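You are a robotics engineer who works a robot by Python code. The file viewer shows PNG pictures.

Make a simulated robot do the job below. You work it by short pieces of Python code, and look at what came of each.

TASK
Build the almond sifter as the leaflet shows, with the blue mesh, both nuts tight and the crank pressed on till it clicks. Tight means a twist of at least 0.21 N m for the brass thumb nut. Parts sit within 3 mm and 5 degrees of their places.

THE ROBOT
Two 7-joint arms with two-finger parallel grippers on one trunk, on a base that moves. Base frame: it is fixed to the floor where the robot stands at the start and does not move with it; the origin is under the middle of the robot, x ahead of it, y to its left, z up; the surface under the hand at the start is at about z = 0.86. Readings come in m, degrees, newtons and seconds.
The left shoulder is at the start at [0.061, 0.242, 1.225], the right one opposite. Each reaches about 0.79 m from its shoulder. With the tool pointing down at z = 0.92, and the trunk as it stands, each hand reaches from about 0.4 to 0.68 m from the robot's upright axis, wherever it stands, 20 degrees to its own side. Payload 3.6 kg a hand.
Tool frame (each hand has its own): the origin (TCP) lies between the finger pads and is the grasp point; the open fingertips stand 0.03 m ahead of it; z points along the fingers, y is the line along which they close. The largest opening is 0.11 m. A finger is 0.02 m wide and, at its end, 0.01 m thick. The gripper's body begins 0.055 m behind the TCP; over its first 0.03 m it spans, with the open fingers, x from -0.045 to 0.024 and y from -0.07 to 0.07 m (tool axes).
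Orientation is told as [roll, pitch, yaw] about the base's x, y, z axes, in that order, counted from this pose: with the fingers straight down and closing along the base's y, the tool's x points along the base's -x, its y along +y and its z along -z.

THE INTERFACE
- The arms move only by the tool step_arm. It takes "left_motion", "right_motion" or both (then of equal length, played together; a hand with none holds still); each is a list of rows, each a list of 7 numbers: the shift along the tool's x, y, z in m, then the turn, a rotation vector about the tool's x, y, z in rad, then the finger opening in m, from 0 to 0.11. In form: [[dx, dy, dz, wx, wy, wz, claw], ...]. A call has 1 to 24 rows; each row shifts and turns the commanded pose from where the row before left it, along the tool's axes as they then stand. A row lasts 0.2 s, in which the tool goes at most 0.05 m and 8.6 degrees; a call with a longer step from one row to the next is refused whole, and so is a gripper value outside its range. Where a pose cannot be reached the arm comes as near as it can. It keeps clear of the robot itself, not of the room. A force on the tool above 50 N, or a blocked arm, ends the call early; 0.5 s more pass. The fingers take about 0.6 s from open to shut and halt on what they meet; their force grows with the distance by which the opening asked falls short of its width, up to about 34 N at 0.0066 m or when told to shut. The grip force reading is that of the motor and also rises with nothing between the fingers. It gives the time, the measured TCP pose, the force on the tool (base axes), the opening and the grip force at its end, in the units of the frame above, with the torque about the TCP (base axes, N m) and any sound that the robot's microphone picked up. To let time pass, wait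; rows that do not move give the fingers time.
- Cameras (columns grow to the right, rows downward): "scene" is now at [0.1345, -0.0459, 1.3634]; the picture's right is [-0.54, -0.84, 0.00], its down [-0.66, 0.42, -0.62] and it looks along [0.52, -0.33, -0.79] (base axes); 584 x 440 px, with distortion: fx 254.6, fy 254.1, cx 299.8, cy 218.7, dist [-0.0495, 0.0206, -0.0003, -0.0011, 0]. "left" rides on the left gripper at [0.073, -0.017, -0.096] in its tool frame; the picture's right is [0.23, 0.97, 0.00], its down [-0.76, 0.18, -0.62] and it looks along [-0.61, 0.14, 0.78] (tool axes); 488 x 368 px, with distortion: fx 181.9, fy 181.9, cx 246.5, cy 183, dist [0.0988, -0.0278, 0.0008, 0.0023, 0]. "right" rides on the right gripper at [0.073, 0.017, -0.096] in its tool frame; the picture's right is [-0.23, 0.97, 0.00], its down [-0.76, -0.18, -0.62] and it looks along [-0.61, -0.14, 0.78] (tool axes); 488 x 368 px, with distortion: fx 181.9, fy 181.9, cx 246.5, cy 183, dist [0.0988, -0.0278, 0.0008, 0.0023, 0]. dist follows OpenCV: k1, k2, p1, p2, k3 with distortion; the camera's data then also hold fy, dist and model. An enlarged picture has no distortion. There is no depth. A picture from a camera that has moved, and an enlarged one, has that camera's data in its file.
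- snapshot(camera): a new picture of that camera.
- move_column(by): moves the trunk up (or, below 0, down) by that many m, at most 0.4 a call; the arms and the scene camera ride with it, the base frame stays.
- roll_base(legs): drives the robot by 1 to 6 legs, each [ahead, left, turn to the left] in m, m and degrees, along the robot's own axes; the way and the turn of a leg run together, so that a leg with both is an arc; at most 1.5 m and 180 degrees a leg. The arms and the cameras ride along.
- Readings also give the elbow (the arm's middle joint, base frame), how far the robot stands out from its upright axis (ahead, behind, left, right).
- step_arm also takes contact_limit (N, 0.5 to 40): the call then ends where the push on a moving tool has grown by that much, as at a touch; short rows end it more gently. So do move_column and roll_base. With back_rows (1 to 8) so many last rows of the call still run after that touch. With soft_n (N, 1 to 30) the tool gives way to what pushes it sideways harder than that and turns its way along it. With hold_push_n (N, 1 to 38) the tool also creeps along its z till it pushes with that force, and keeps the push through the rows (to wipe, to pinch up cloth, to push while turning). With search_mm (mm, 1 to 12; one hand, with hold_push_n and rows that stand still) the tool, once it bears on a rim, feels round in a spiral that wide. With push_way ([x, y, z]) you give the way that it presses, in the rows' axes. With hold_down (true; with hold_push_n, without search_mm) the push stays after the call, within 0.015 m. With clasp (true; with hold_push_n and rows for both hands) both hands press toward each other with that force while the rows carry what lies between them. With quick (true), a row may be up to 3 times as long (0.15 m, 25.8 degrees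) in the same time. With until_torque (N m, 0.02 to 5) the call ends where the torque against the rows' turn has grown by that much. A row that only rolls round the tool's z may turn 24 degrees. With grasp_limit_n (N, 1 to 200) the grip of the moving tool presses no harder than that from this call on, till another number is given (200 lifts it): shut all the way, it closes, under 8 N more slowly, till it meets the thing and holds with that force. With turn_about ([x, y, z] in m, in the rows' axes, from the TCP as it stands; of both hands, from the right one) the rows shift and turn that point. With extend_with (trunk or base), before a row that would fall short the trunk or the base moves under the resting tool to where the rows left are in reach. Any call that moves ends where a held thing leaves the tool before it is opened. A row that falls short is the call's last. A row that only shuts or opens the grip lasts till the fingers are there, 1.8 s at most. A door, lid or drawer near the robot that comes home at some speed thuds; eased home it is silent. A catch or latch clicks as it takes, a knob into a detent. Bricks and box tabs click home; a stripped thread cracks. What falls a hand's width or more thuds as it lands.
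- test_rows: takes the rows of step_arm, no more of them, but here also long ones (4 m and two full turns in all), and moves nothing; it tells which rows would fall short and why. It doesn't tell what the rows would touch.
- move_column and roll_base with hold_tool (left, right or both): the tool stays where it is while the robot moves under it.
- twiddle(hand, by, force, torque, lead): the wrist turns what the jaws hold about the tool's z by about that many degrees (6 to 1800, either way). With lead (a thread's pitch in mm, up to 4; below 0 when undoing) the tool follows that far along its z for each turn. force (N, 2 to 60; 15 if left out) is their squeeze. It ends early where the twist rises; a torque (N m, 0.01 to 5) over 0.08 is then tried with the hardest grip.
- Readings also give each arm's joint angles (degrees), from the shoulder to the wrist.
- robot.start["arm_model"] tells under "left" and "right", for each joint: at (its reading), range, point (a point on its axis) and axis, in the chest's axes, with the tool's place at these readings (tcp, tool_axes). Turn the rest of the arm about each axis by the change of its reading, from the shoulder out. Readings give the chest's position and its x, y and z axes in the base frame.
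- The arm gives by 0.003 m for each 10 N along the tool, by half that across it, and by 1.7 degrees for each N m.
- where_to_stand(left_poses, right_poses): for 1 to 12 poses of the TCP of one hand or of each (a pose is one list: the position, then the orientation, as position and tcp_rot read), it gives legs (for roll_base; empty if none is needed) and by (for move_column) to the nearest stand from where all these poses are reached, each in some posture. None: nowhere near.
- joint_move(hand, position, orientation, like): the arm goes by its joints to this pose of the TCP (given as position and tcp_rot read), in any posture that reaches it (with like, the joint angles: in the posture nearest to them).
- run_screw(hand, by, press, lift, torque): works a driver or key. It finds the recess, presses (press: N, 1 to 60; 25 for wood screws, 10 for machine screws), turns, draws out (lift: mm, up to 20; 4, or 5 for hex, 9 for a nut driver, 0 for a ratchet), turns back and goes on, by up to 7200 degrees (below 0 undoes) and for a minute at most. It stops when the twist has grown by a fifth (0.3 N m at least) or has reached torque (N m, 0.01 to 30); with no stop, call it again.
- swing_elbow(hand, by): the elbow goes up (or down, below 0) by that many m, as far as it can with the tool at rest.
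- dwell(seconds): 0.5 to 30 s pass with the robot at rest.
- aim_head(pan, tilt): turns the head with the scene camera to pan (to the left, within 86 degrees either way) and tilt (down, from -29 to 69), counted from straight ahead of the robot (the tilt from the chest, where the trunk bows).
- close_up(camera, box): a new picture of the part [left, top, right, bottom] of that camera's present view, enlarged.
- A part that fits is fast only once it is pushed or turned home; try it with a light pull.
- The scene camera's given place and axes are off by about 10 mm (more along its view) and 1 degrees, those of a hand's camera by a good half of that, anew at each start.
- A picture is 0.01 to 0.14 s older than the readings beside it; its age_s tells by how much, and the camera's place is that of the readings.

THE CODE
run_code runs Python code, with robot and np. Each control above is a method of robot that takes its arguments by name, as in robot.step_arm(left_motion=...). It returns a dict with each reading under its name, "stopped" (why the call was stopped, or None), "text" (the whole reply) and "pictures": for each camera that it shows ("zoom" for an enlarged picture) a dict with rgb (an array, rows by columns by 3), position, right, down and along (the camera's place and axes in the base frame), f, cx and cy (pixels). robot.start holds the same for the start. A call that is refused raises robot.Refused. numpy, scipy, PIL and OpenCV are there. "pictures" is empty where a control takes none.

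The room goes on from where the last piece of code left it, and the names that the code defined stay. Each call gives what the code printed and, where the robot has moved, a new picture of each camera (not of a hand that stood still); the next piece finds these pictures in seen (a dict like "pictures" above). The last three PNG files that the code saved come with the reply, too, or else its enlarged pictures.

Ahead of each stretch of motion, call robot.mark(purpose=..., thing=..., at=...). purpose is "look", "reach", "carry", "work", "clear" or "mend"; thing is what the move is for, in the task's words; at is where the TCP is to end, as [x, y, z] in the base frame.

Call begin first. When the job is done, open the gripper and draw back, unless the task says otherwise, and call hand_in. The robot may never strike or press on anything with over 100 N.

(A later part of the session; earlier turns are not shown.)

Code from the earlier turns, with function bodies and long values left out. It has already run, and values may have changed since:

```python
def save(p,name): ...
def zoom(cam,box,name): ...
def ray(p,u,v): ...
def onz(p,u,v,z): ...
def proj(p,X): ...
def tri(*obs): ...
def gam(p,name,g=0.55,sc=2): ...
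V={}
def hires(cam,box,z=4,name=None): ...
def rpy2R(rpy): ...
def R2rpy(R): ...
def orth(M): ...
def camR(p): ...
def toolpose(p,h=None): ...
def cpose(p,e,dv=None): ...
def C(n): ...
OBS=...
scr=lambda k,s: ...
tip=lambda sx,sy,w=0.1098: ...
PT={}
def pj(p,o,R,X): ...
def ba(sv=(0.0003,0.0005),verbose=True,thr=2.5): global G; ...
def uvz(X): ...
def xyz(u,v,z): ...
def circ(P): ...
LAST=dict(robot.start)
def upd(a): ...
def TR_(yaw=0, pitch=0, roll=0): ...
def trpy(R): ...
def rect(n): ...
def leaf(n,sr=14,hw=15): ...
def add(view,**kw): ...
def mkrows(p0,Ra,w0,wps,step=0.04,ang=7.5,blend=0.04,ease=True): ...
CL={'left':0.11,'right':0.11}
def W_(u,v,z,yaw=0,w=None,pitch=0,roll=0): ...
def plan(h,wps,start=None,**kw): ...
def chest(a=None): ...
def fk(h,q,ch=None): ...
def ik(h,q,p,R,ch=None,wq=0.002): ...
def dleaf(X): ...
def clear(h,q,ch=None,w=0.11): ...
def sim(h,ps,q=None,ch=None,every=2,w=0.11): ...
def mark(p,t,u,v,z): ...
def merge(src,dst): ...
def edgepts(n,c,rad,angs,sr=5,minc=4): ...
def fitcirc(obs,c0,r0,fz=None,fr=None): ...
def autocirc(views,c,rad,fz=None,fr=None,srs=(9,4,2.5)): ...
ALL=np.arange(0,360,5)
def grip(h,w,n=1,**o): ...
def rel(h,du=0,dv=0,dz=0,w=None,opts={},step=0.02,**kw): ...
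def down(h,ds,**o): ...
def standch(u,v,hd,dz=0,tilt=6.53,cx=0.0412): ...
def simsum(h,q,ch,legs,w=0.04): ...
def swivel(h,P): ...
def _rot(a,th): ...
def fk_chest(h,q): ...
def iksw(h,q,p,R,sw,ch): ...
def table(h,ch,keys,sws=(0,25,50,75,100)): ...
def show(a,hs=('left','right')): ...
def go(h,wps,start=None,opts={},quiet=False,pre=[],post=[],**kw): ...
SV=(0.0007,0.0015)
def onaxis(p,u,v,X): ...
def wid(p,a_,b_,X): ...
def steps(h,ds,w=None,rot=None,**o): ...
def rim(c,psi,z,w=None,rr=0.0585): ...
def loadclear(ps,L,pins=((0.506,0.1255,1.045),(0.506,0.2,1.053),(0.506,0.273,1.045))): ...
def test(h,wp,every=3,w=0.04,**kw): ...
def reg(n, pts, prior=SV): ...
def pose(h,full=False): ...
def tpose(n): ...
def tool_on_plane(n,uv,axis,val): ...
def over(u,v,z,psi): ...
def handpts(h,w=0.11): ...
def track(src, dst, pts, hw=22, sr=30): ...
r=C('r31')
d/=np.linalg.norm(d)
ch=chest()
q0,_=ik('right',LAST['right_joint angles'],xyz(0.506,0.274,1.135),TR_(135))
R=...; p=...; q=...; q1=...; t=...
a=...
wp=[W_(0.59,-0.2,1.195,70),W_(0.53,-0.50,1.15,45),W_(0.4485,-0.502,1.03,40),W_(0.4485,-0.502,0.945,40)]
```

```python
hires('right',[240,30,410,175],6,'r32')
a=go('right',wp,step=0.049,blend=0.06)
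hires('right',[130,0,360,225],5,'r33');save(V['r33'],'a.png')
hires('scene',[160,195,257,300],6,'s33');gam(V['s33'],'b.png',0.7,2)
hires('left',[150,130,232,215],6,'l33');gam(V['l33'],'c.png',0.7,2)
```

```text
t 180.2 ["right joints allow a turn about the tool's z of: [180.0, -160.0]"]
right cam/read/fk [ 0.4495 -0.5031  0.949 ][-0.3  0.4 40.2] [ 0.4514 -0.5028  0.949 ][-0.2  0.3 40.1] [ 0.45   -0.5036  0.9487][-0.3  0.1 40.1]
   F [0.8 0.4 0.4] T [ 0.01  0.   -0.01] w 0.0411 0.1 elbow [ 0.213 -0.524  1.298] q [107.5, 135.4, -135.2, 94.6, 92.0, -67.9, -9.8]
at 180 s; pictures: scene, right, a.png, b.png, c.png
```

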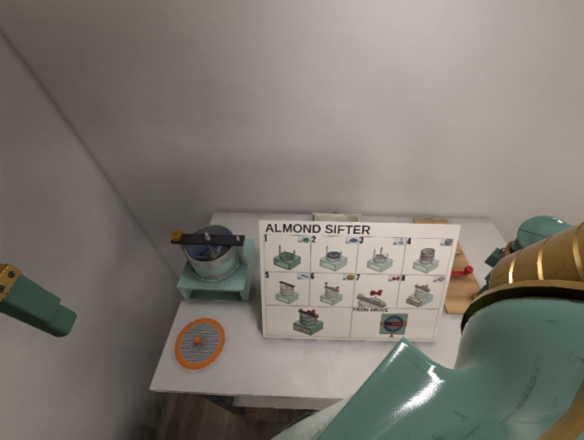

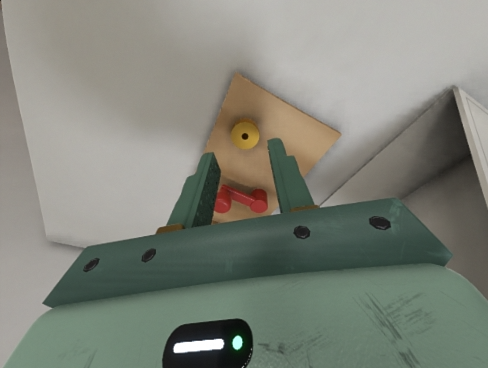

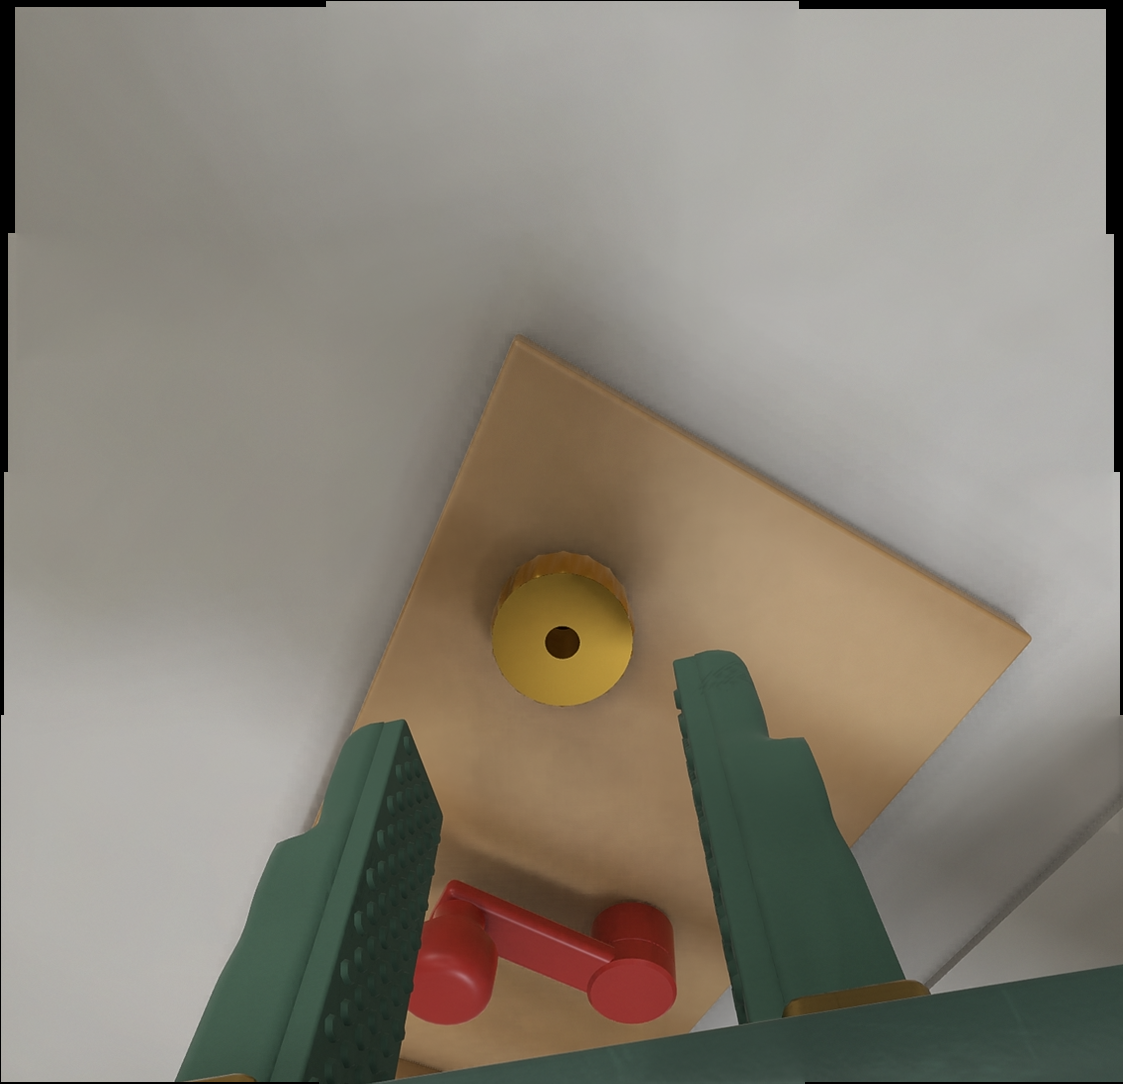

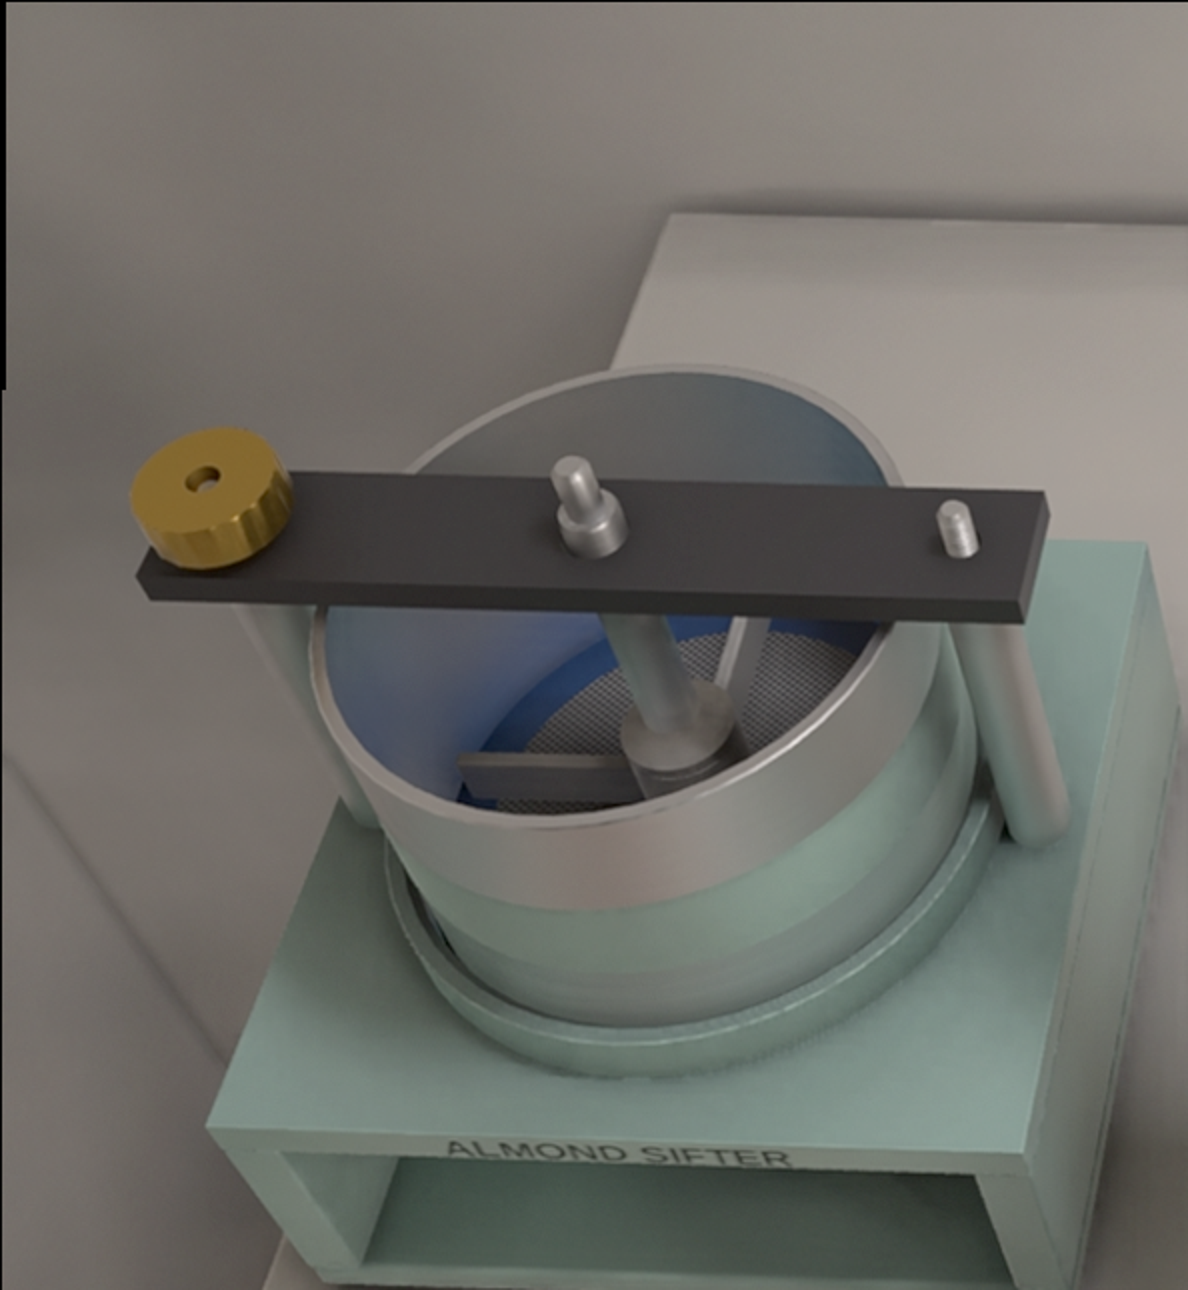

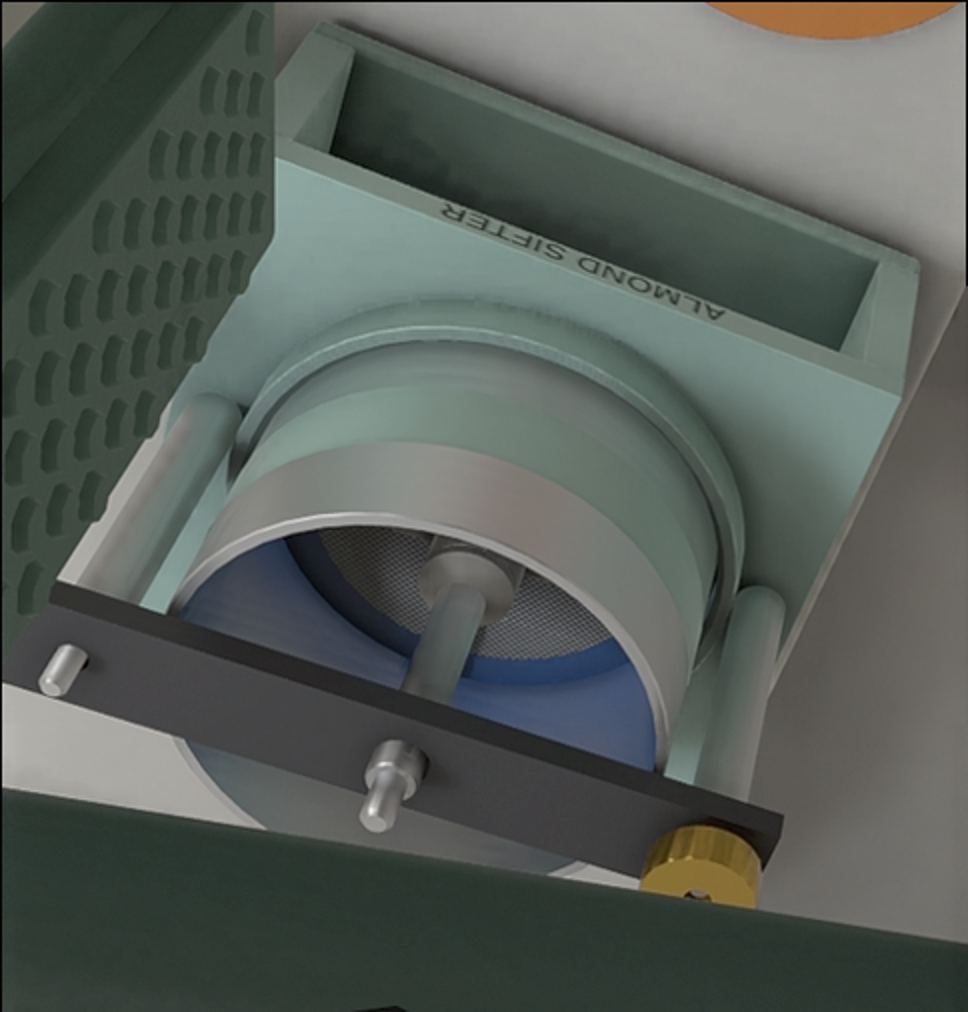

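```python
r=C('r25');X=PT['nutR'];best=[]
for z in np.arange(0.862,0.874,0.001): best.append((round(z,3),[round(float(np.linalg.norm((onz(r,*uv,z)-X)[:2]))*1000,2) for uv in [(90,125),(96,146),(114,160)]]))
print(*best,sep='\n')
reg('r33',dict(nutR=(562.5,642.5),trayC=(1031,638)));t,R=tpose('r33');c=uvz(onz(C('r33'),562.5,642.5,PT['nutR'][2]));print(c,uvz(t))
a=go('right',[W_(c[0]-0.0003,c[1],0.9025,40.1,pitch=0.1,roll=-0.15)],start=(t,R),step=0.02)
if not a['stopped']:
    a=grip('right',0.0);show(a,('right',))
hires('right',[130,0,360,225],5,'r34');save(V['r34'],'a.png');gam(V['r32'],'b.png',0.7,1)
```

```text
(np.float64(0.862), [5.16, 5.6, 5.17])
(np.float64(0.863), [4.81, 5.21, 4.81])
(np.float64(0.864), [4.46, 4.82, 4.46])
(np.float64(0.865), [4.12, 4.44, 4.12])
(np.float64(0.866), [3.79, 4.05, 3.78])
(np.float64(0.867), [3.47, 3.67, 3.44])
(np.float64(0.868), [3.16, 3.28, 3.12])
(np.float64(0.869), [2.86, 2.89, 2.82])
(np.float64(0.87), [2.59, 2.51, 2.53])
(np.float64(0.871), [2.35, 2.12, 2.28])
(np.float64(0.872), [2.16, 1.74, 2.06])
(np.float64(0.873), [2.01, 1.35, 1.9])
(np.float64(0.874), [1.93, 0.97, 1.8])
r33 [0.71 0.17 0.24] [ 0.02 -0.04 -0.02] [ 0.1 -0.1 -0.1  0.4]
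[ 0.4486 -0.5021  0.8816] [ 0.4502 -0.5027  0.9492]
t 181.4 ["right joints allow a turn about the tool's z of: [180.0, -150.0]"]
right cam/read/fk [ 0.4485 -0.5019  0.9022][-0.4  0.2 40.1] [ 0.4495 -0.5031  0.902 ][-0.2  0.3 40.1] [ 0.4488 -0.5033  0.9023][-0.4  0.2 40.2]
   F [-0.2  0.  -0.3] T [-0.01  0.01  0.01] w 0.0411 0.1 elbow [ 0.217 -0.513  1.268] q [115.9, 135.1, -144.0, 87.3, 87.9, -63.7, -13.1]
t 182.3 ["right joints allow a turn about the tool's z of: [180.0, -150.0]"]
right cam/read/fk [ 0.4474 -0.5022  0.9029][ 0.1 -0.  40.1] [ 0.4496 -0.5035  0.9017][ 0.1 -0.1 40.2] [ 0.4477 -0.5036  0.9016][ 0.1 -0.  40.1]
   F [ 0.1 -0.8  0.1] T [-0.04 -0.   -0.01] w 0.0268 33.7 elbow [ 0.217 -0.513  1.268] q [116.0, 135.2, -144.0, 86.9, 88.7, -63.7, -13.9]
at 182 s; pictures: scene, right, a.png, b.png
```

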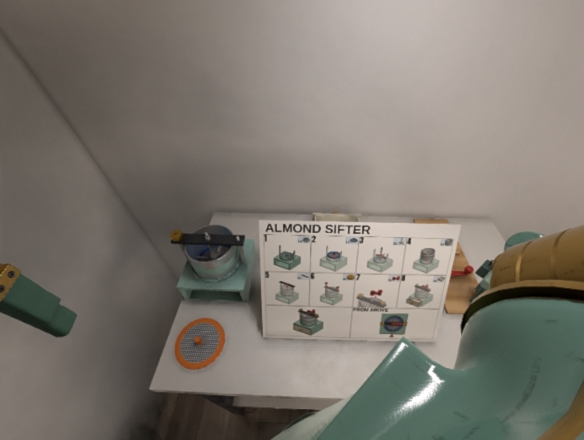

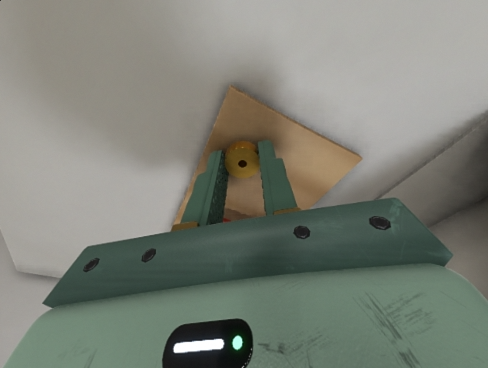

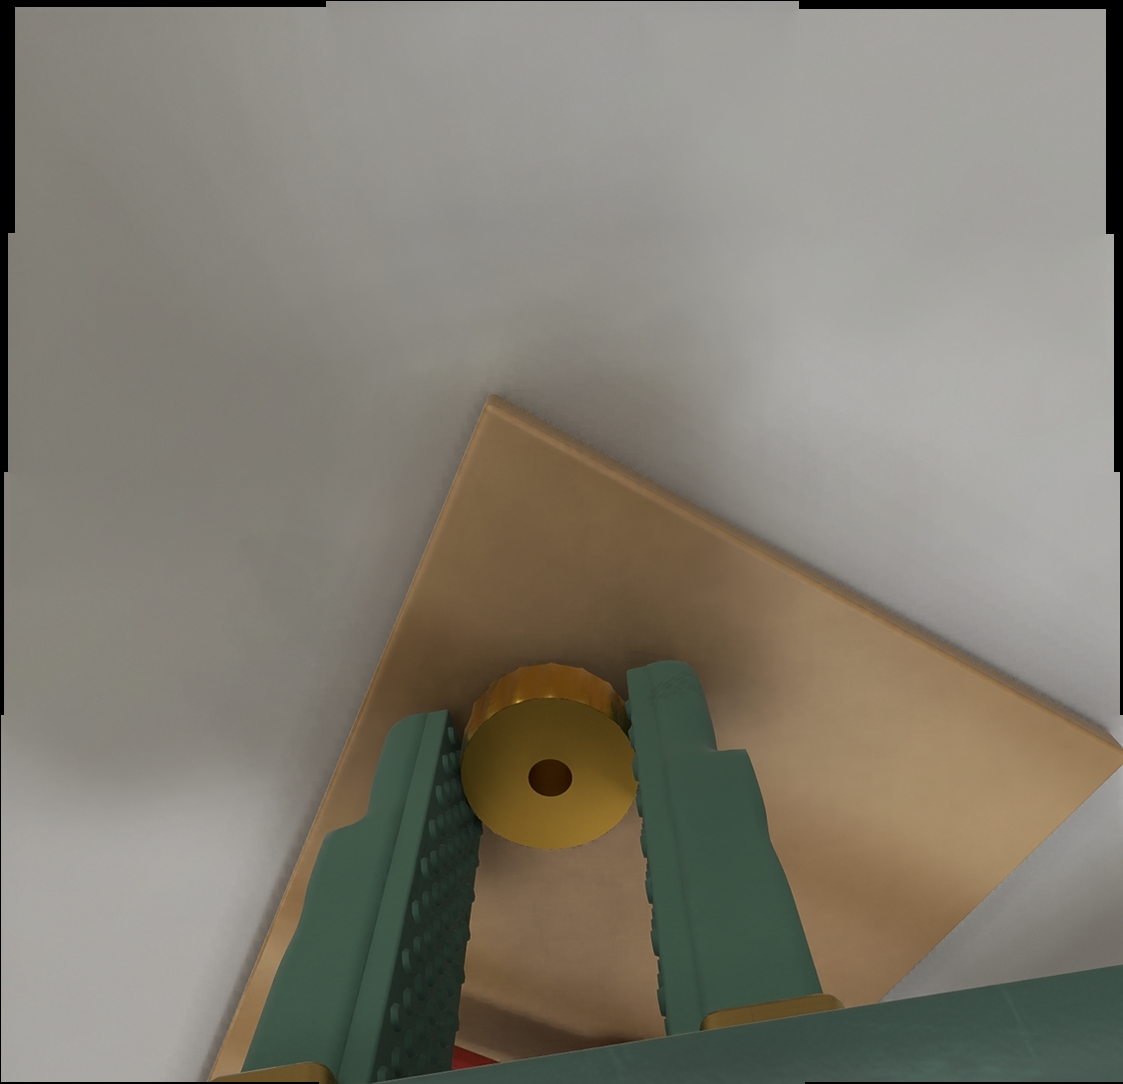

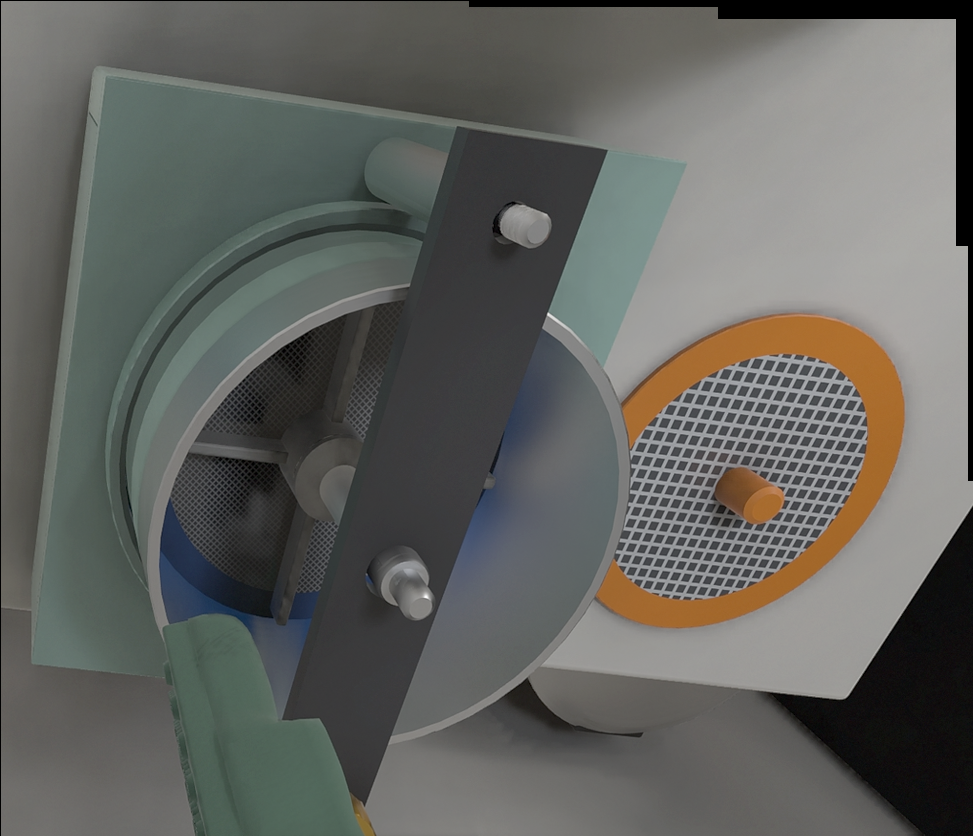

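```python
t,R=tpose('r34');zn=t[2]-0.0205;c,rad=autocirc({'r34':ALL},onz(C('r34'),550,778,zn),0.0135,fz=zn,srs=(3,2));noff=R.T@(onz(C('r34'),550,778,zn)-t);print(noff)
wp=[W_(0.455,-0.502,1.02,40),W_(0.56,-0.49,1.14,50),W_(0.61,-0.3,1.17,70),W_(0.60,0.09,1.17,130),W_(0.53,0.135,1.15,145),W_(0.5056,0.1258,1.125,150),W_(0.5056,0.1258,1.089,150)]
if test('right',wp,step=0.049,blend=0.04,w=0.027,every=2):
    mark('carry','brass thumb nut',0.5056,0.1258,1.078)
    a=go('right',wp,step=0.049,blend=0.04)
    hires('right',[60,0,420,225],5,'r35');gam(V['r35'],'a.png',0.7,1)
    hires('scene',[170,195,267,300],6,'s35');gam(V['s35'],'b.png',0.7,2)
    hires('left',[145,130,227,215],6,'l35');gam(V['l35'],'c.png',0.7,2)
```

```text
circle [ 0.4472 -0.5023  0.8824] 0.01354 0.04 72
[ 0.0001 -0.      0.0205]
0 [ 0.45  -0.503  0.926] 0.0 [ 112.  135. -140.   91.   91.  -66.  -12.] elb [ 0.21 -0.52  1.28] {'up': 0.29, 'fore': 0.101, 'wr': 0.096, 'hand': 0.087, 'wall': 0.27}
2 [ 0.461 -0.501  1.018] 0.0 [  98.  136. -122.  102.  100.  -76.   -6.] elb [ 0.2  -0.53  1.34] {'up': 0.317, 'fore': 0.122, 'wr': 0.097, 'hand': 0.086, 'wall': 0.259}
4 [ 0.517 -0.495  1.091] 0.0 [  93.  129. -107.   98.  113.  -88.   -7.] elb [ 0.24 -0.53  1.36] {'up': 0.31, 'fore': 0.164, 'wr': 0.111, 'hand': 0.084, 'wall': 0.2}
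6 [ 0.567 -0.462  1.144] 0.0 [ 90. 121. -97.  95. 120. -98.  -6.] elb [ 0.29 -0.52  1.38] {'up': 0.294, 'fore': 0.199, 'wr': 0.135, 'hand': 0.104, 'wall': 0.148}
8 [ 0.591 -0.372  1.159] 0.0 [  88.  112.  -93.  101.  122. -101.    1.] elb [ 0.33 -0.5   1.38] {'up': 0.271, 'fore': 0.193, 'wr': 0.129, 'hand': 0.076, 'wall': 0.123}
10 [ 0.609 -0.281  1.17 ] 0.0 [  89.  100.  -90.  102.  123. -105.    6.] elb [ 0.39 -0.47  1.38] {'up': 0.238, 'fore': 0.197, 'wr': 0.147, 'hand': 0.094, 'wall': 0.105}
12 [ 0.607 -0.187  1.17 ] 0.0 [  89.   88.  -90.  104.  123. -106.    5.] elb [ 0.43 -0.42  1.37] {'up': 0.208, 'fore': 0.197, 'wr': 0.147, 'hand': 0.094, 'wall': 0.111}
14 [ 0.605 -0.093  1.17 ] 0.0 [  89.   73.  -89.  100.  123. -107.    2.] elb [ 0.48 -0.35  1.37] {'up': 0.192, 'fore': 0.197, 'wr': 0.145, 'hand': 0.091, 'wall': 0.11}
16 [0.602 0.001 1.17 ] 0.0 [  89.   58.  -88.   90.  123. -108.   -6.] elb [ 0.5  -0.27  1.37] {'up': 0.188, 'fore': 0.195, 'wr': 0.144, 'hand': 0.088, 'wall': 0.111}
18 [0.591 0.088 1.167] 0.0 [  88.   43.  -87.   78.  122. -109.  -17.] elb [ 0.5  -0.19  1.36] {'up': 0.182, 'fore': 0.189, 'wr': 0.137, 'hand': 0.08, 'wall': 0.117}
20 [0.529 0.132 1.147] 0.0 [  85.   36.  -87.   83.  119. -108.  -21.] elb [ 0.5  -0.16  1.35] {'up': 0.168, 'fore': 0.171, 'wr': 0.106, 'hand': 0.055, 'wall': 0.162}
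22 [0.506 0.126 1.089] 0.0 [  78.   37.  -87.   87.  111. -102.  -25.] elb [ 0.49 -0.16  1.31] {'up': 0.135, 'fore': 0.115, 'wr': 0.05, 'hand': 0.024, 'wall': 0.181}
23 every row is in reach
t 187.5 ["right joints allow a turn about the tool's z of: [220.0, -150.0]"]
right cam/read/fk [0.5045 0.1259 1.0858][ -0.2   0.4 150. ] [0.5062 0.126  1.0865][ -0.3   0.3 150. ] [0.5055 0.1254 1.0859][ -0.2   0.3 149.9]
   F [ 0.1 -0.6 -0.5] T [0.04 0.03 0.01] w 0.0268 34.3 elbow [ 0.49  -0.164  1.305] q [75.7, 36.8, -84.0, 87.1, 109.3, -103.4, -24.4]
at 188 s; pictures: scene, right, a.png, b.png, c.png
```

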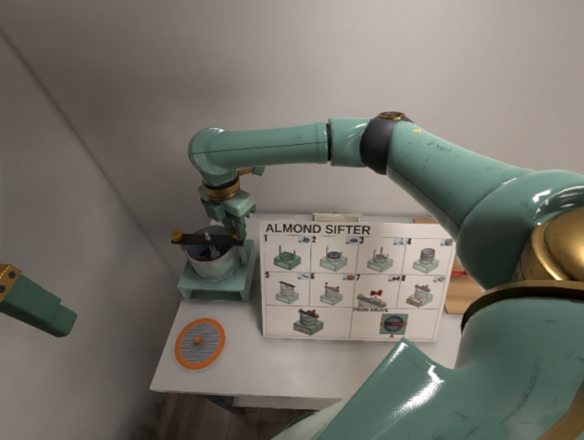

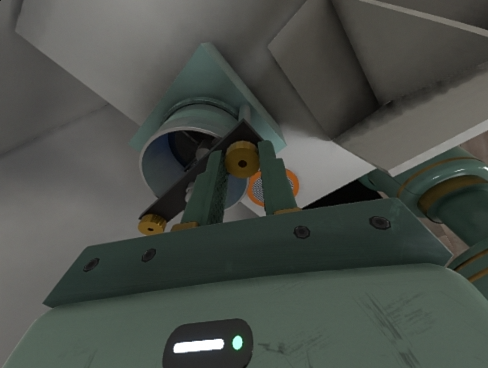

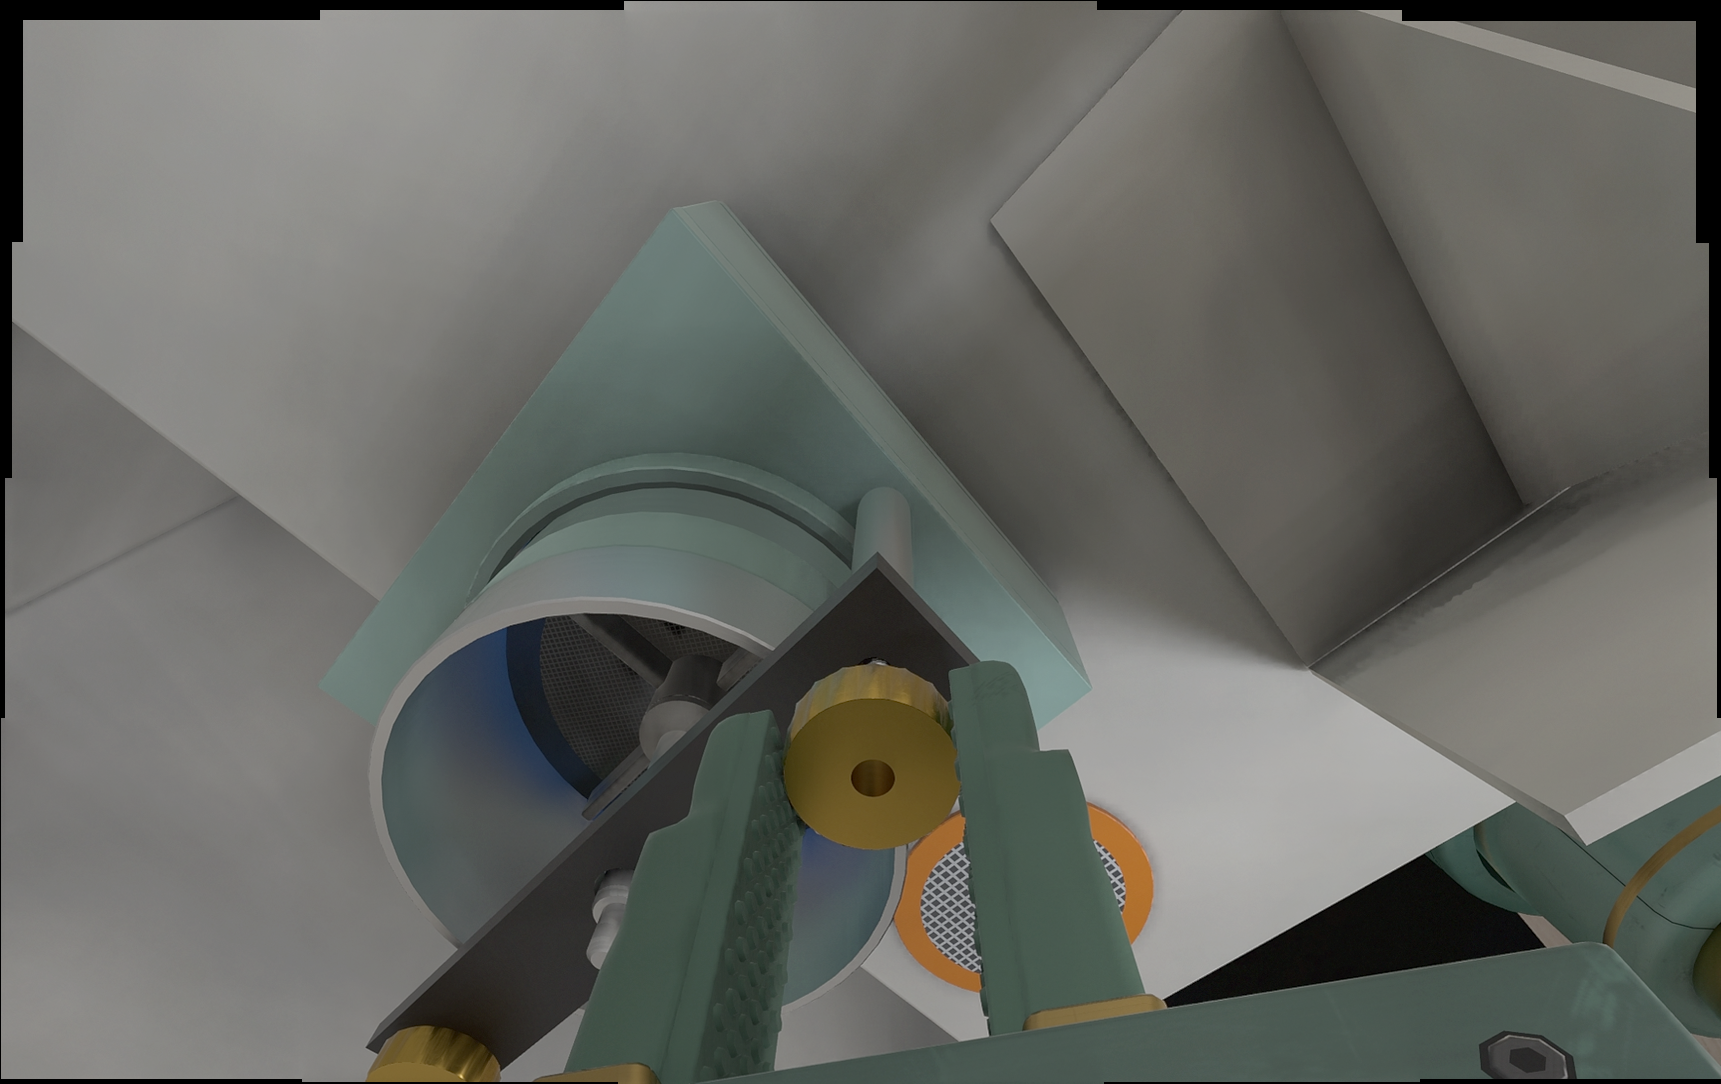

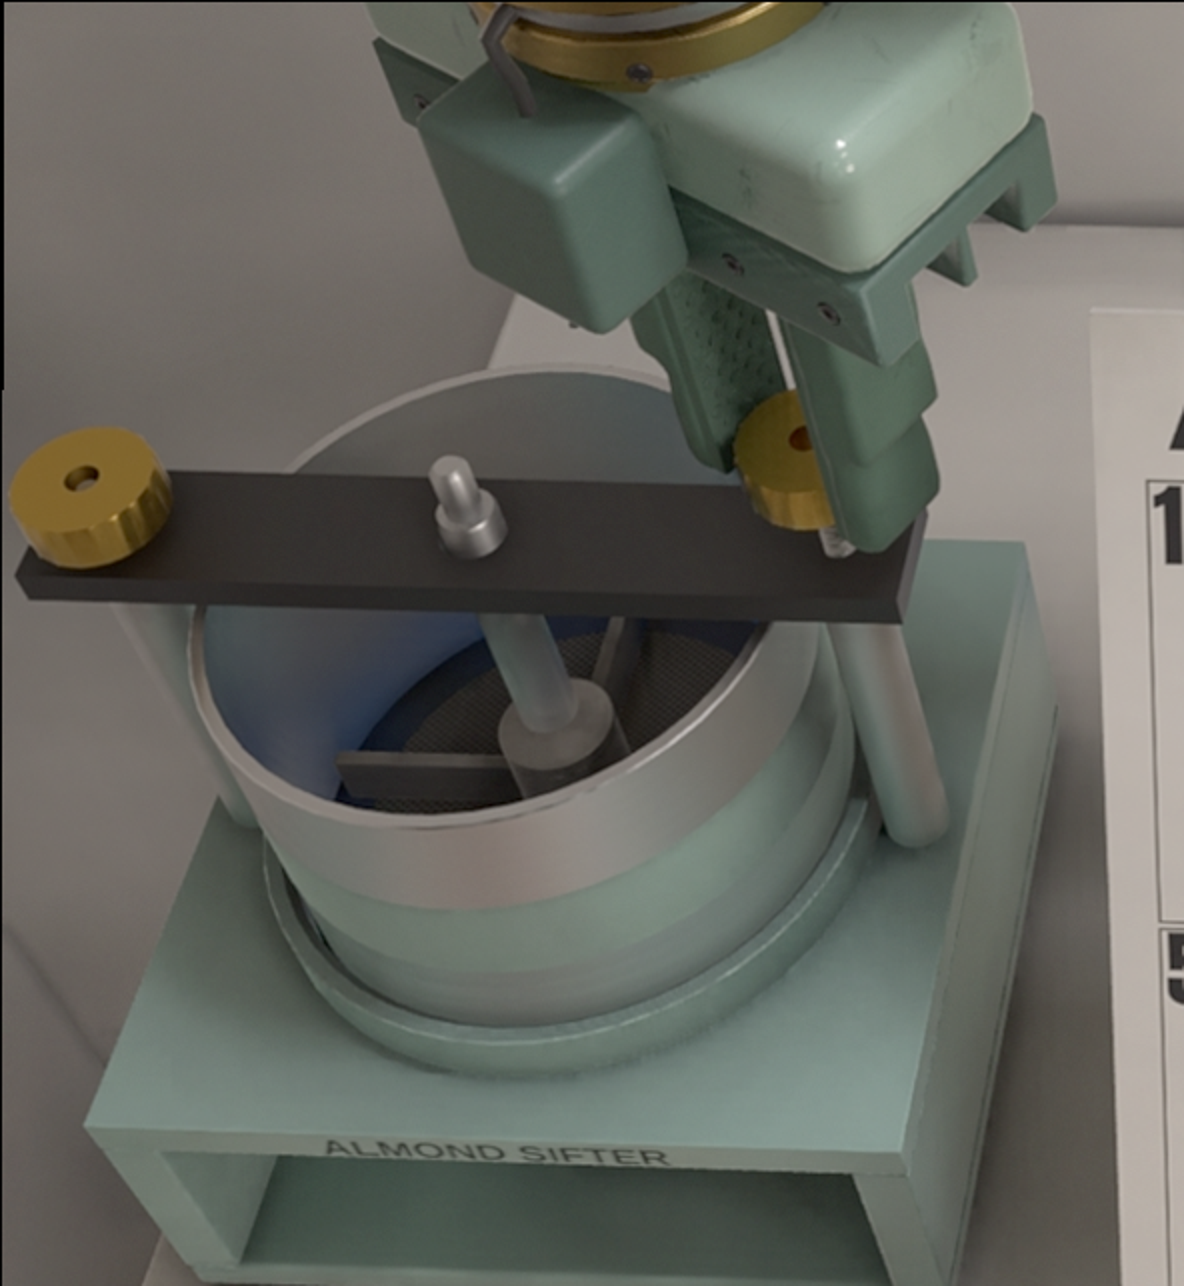

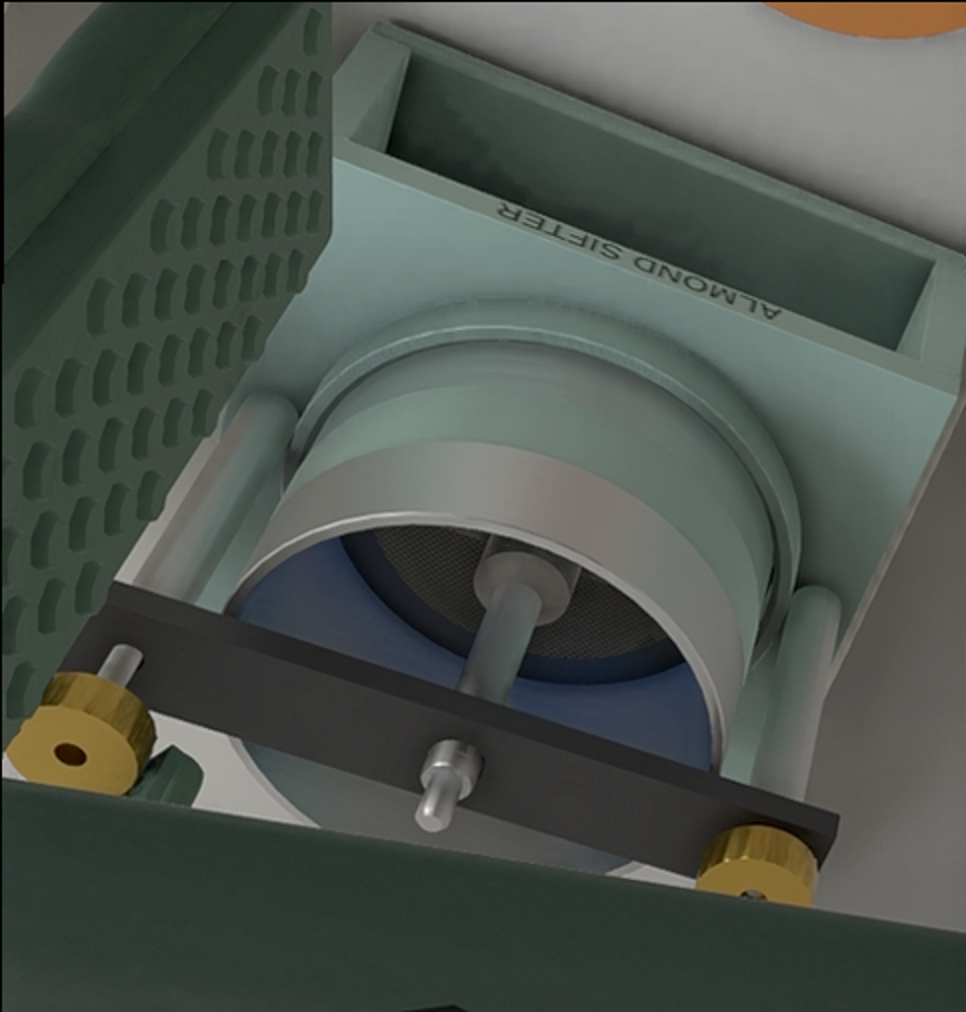

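```python
add('r35',hTBR=(674,209),hTBL=(319,686),hTFR=(1092,687),bBR=(877,568),n2=(873,778),TL=(1586,844),TLb=(1563,816))
add('r23',bBR=(173,63));add('r32',bBR=(464,126),bFR=(607,150),studR=(538,229),shaft=(420,607),hTBR=(107,77),hTFR=(686,163),hTBL=(32,664),opeg=(766,504))
add('s35',hTFL=(42.5,563),hTBR=(512.5,271),shaft=(224,234),n2=(401.5,218.5),bFR=(448,301.5),TL=(545,157))
add('l35',hTFL=(478,199),shaft=(216,410),n2=(34.5,377),bFR=(52.5,301))
ba(SV)
for n in ('n2','studR','shaft','bBR','bFR','TL'): print(n,uvz(PT[n]))
t,R=tpose('r35');print(uvz(t),trpy(R),uvz(t+R@noff),uvz(t+R@(noff+[0,0,0.014])),uvz(onz(C('r35'),1563,816,1.1235)))
```

```text
rms 0.9906378578044209 [(('hBFR', 's1'), array([1.4, 3. ])), (('studR', 's0'), array([-0.8, -2.5])), (('studR', 'l8'), array([-2.3,  2. ])), (('bBR', 'r32'), array([2.2, 1.6])), (('bFR', 'l35'), array([-15.1,  -5.2]))]
scene [-4.9 -5.2 19.9] [-0.74  0.67  1.01] +- [0.5 0.9 0.9] [0.06 0.05 0.05]
left [ 0.9  3.8 -4.9] [ 0.2   0.53 -0.12] +- [0.2 0.7 0.9] [0.05 0.05 0.05]
right [ 2.7  1.  -1.2] [0.22 0.09 0.22] +- [0.2 0.6 0.9] [0.05 0.05 0.04]
G [ 0.0235  0.0254  0.0462 -0.0632  0.0098  0.0559  0.0307]
n2 [0.5058 0.1262 1.0663]
studR [0.5054 0.1257 1.0444]
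shaft [0.5062 0.1994 1.0541]
bBR [0.5206 0.1121 1.0319]
bFR [0.4924 0.1125 1.0329]
TL [0.4865 0.062  1.124 ]
[0.5054 0.1264 1.0864] [ -0.2803   0.3373 149.9666] [0.5057 0.1265 1.0659] [0.5058 0.1265 1.0519] [0.4902 0.0623 1.1235]
at 188 s; pictures: none, as the robot has not moved
```

```python
OBS['bFR'].pop('l35')
a=steps('right',[(-0.0004,-0.0006,-0.003),0.002,0.0015]+[0.001]*4+[0.0015]*2+[0.001]*4,contact_limit=3)
hires('right',[60,0,420,225],5,'r36');P35={k:OBS[k]['r35'] for k in ('hTBR','hTBL','hTFR','bBR')}
reg('r36',track('r35','r36',P35));t,R=tpose('r36');print('error',uvz(PT['studR']-(t+R@(noff+[0,0,0.014]))))
hires('scene',[170,195,267,300],6,'s36');gam(V['s36'],'b.png',0.7,1)
hires('left',[145,130,227,215],6,'l36');gam(V['l36'],'c.png',0.7,1)
```

```text
t 189.4 ["right joints allow a turn about the tool's z of: [220.0, -150.0]", "stopped in row 7 (right hand): the force on the tool changed by as much as was asked; the commanded pose now lies on the row's line, as far along as the tool got"]
right cam/read/fk [0.5062 0.1261 1.077 ][ -0.2   0.3 149.9] [0.5072 0.1258 1.078 ][ -0.2   0.4 149.8] [0.5059 0.1254 1.0778][ -0.1   0.3 149.9]
   F [-0.1 -1.1 -1.2] T [-0.04  0.01  0.03] w 0.0268 33.9 elbow [ 0.49  -0.163  1.303] q [74.8, 36.5, -84.0, 86.4, 108.3, -102.6, -25.1]
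r36 [-0.04  0.08  0.86] [0.06 0.03 0.02] [-0.8  0.1  0.7  1.   0.2 -0.4]
error [-0.0009 -0.0005  0.001 ]
at 189 s; pictures: scene, right, b.png, c.png
```

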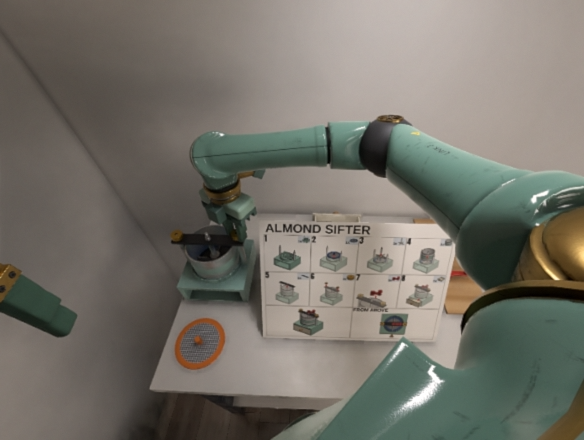

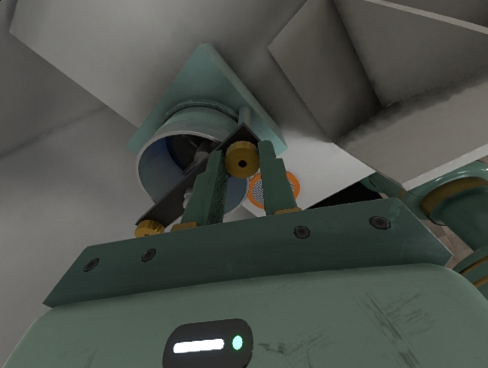

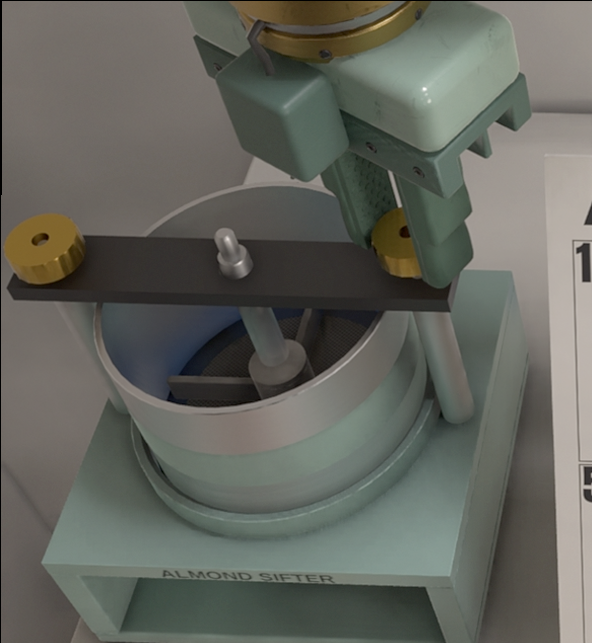

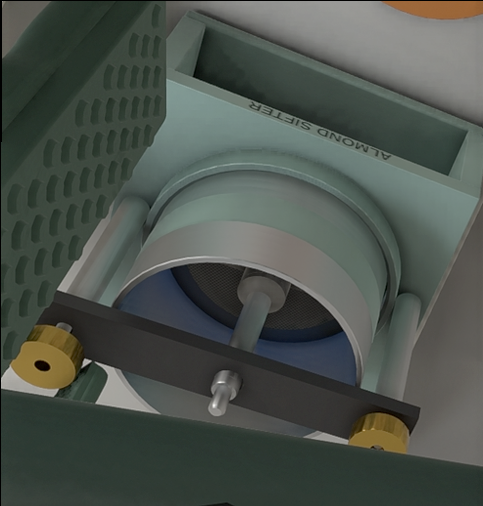

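```python
mark('work','brass thumb nut',0.5055,0.1257,1.069)
t,R=pose('right');d=R.T@xyz(-0.0007,-0.0004,0)
a=upd(robot.step_arm(right_motion=[[float(d[0]),float(d[1]),0,0,0,0,0.0],[0,0,0,0,0,0,0.0]]+[[0,0,0,0,0,np.radians(16),0.0]]*10,hold_push_n=4,until_torque=0.15));show(a,('right',))
hires('right',[60,0,420,225],4,'r37');gam(V['r37'],'a.png',0.7,1)
hires('scene',[170,195,267,300],6,'s37');gam(V['s37'],'b.png',0.7,1)
hires('left',[145,130,227,215],6,'l37');gam(V['l37'],'c.png',0.7,1)
print(swivel('right',fk('right',LAST['right_joint angles'])[2]))
```

```text
t 192.2 ["right joints allow a turn about the tool's z of: [40.0, -310.0]"]
right cam/read/fk [0.5064 0.1261 1.0707][ -0.2  -0.  -10.2] [0.5061 0.1249 1.0724][ -0.3  -0.2 -10. ] [0.5054 0.1253 1.0714][ -0.3  -0.1 -10.3]
   F [-0.4 -0.8  3.3] T [ 0.   -0.01  0.05] w 0.0268 33.7 elbow [ 0.497 -0.153  1.337] q [84.5, 35.8, -99.9, 85.5, 111.8, -90.4, 130.9]
83.06132809536203
at 192 s; pictures: scene, right, a.png, b.png, c.png
```

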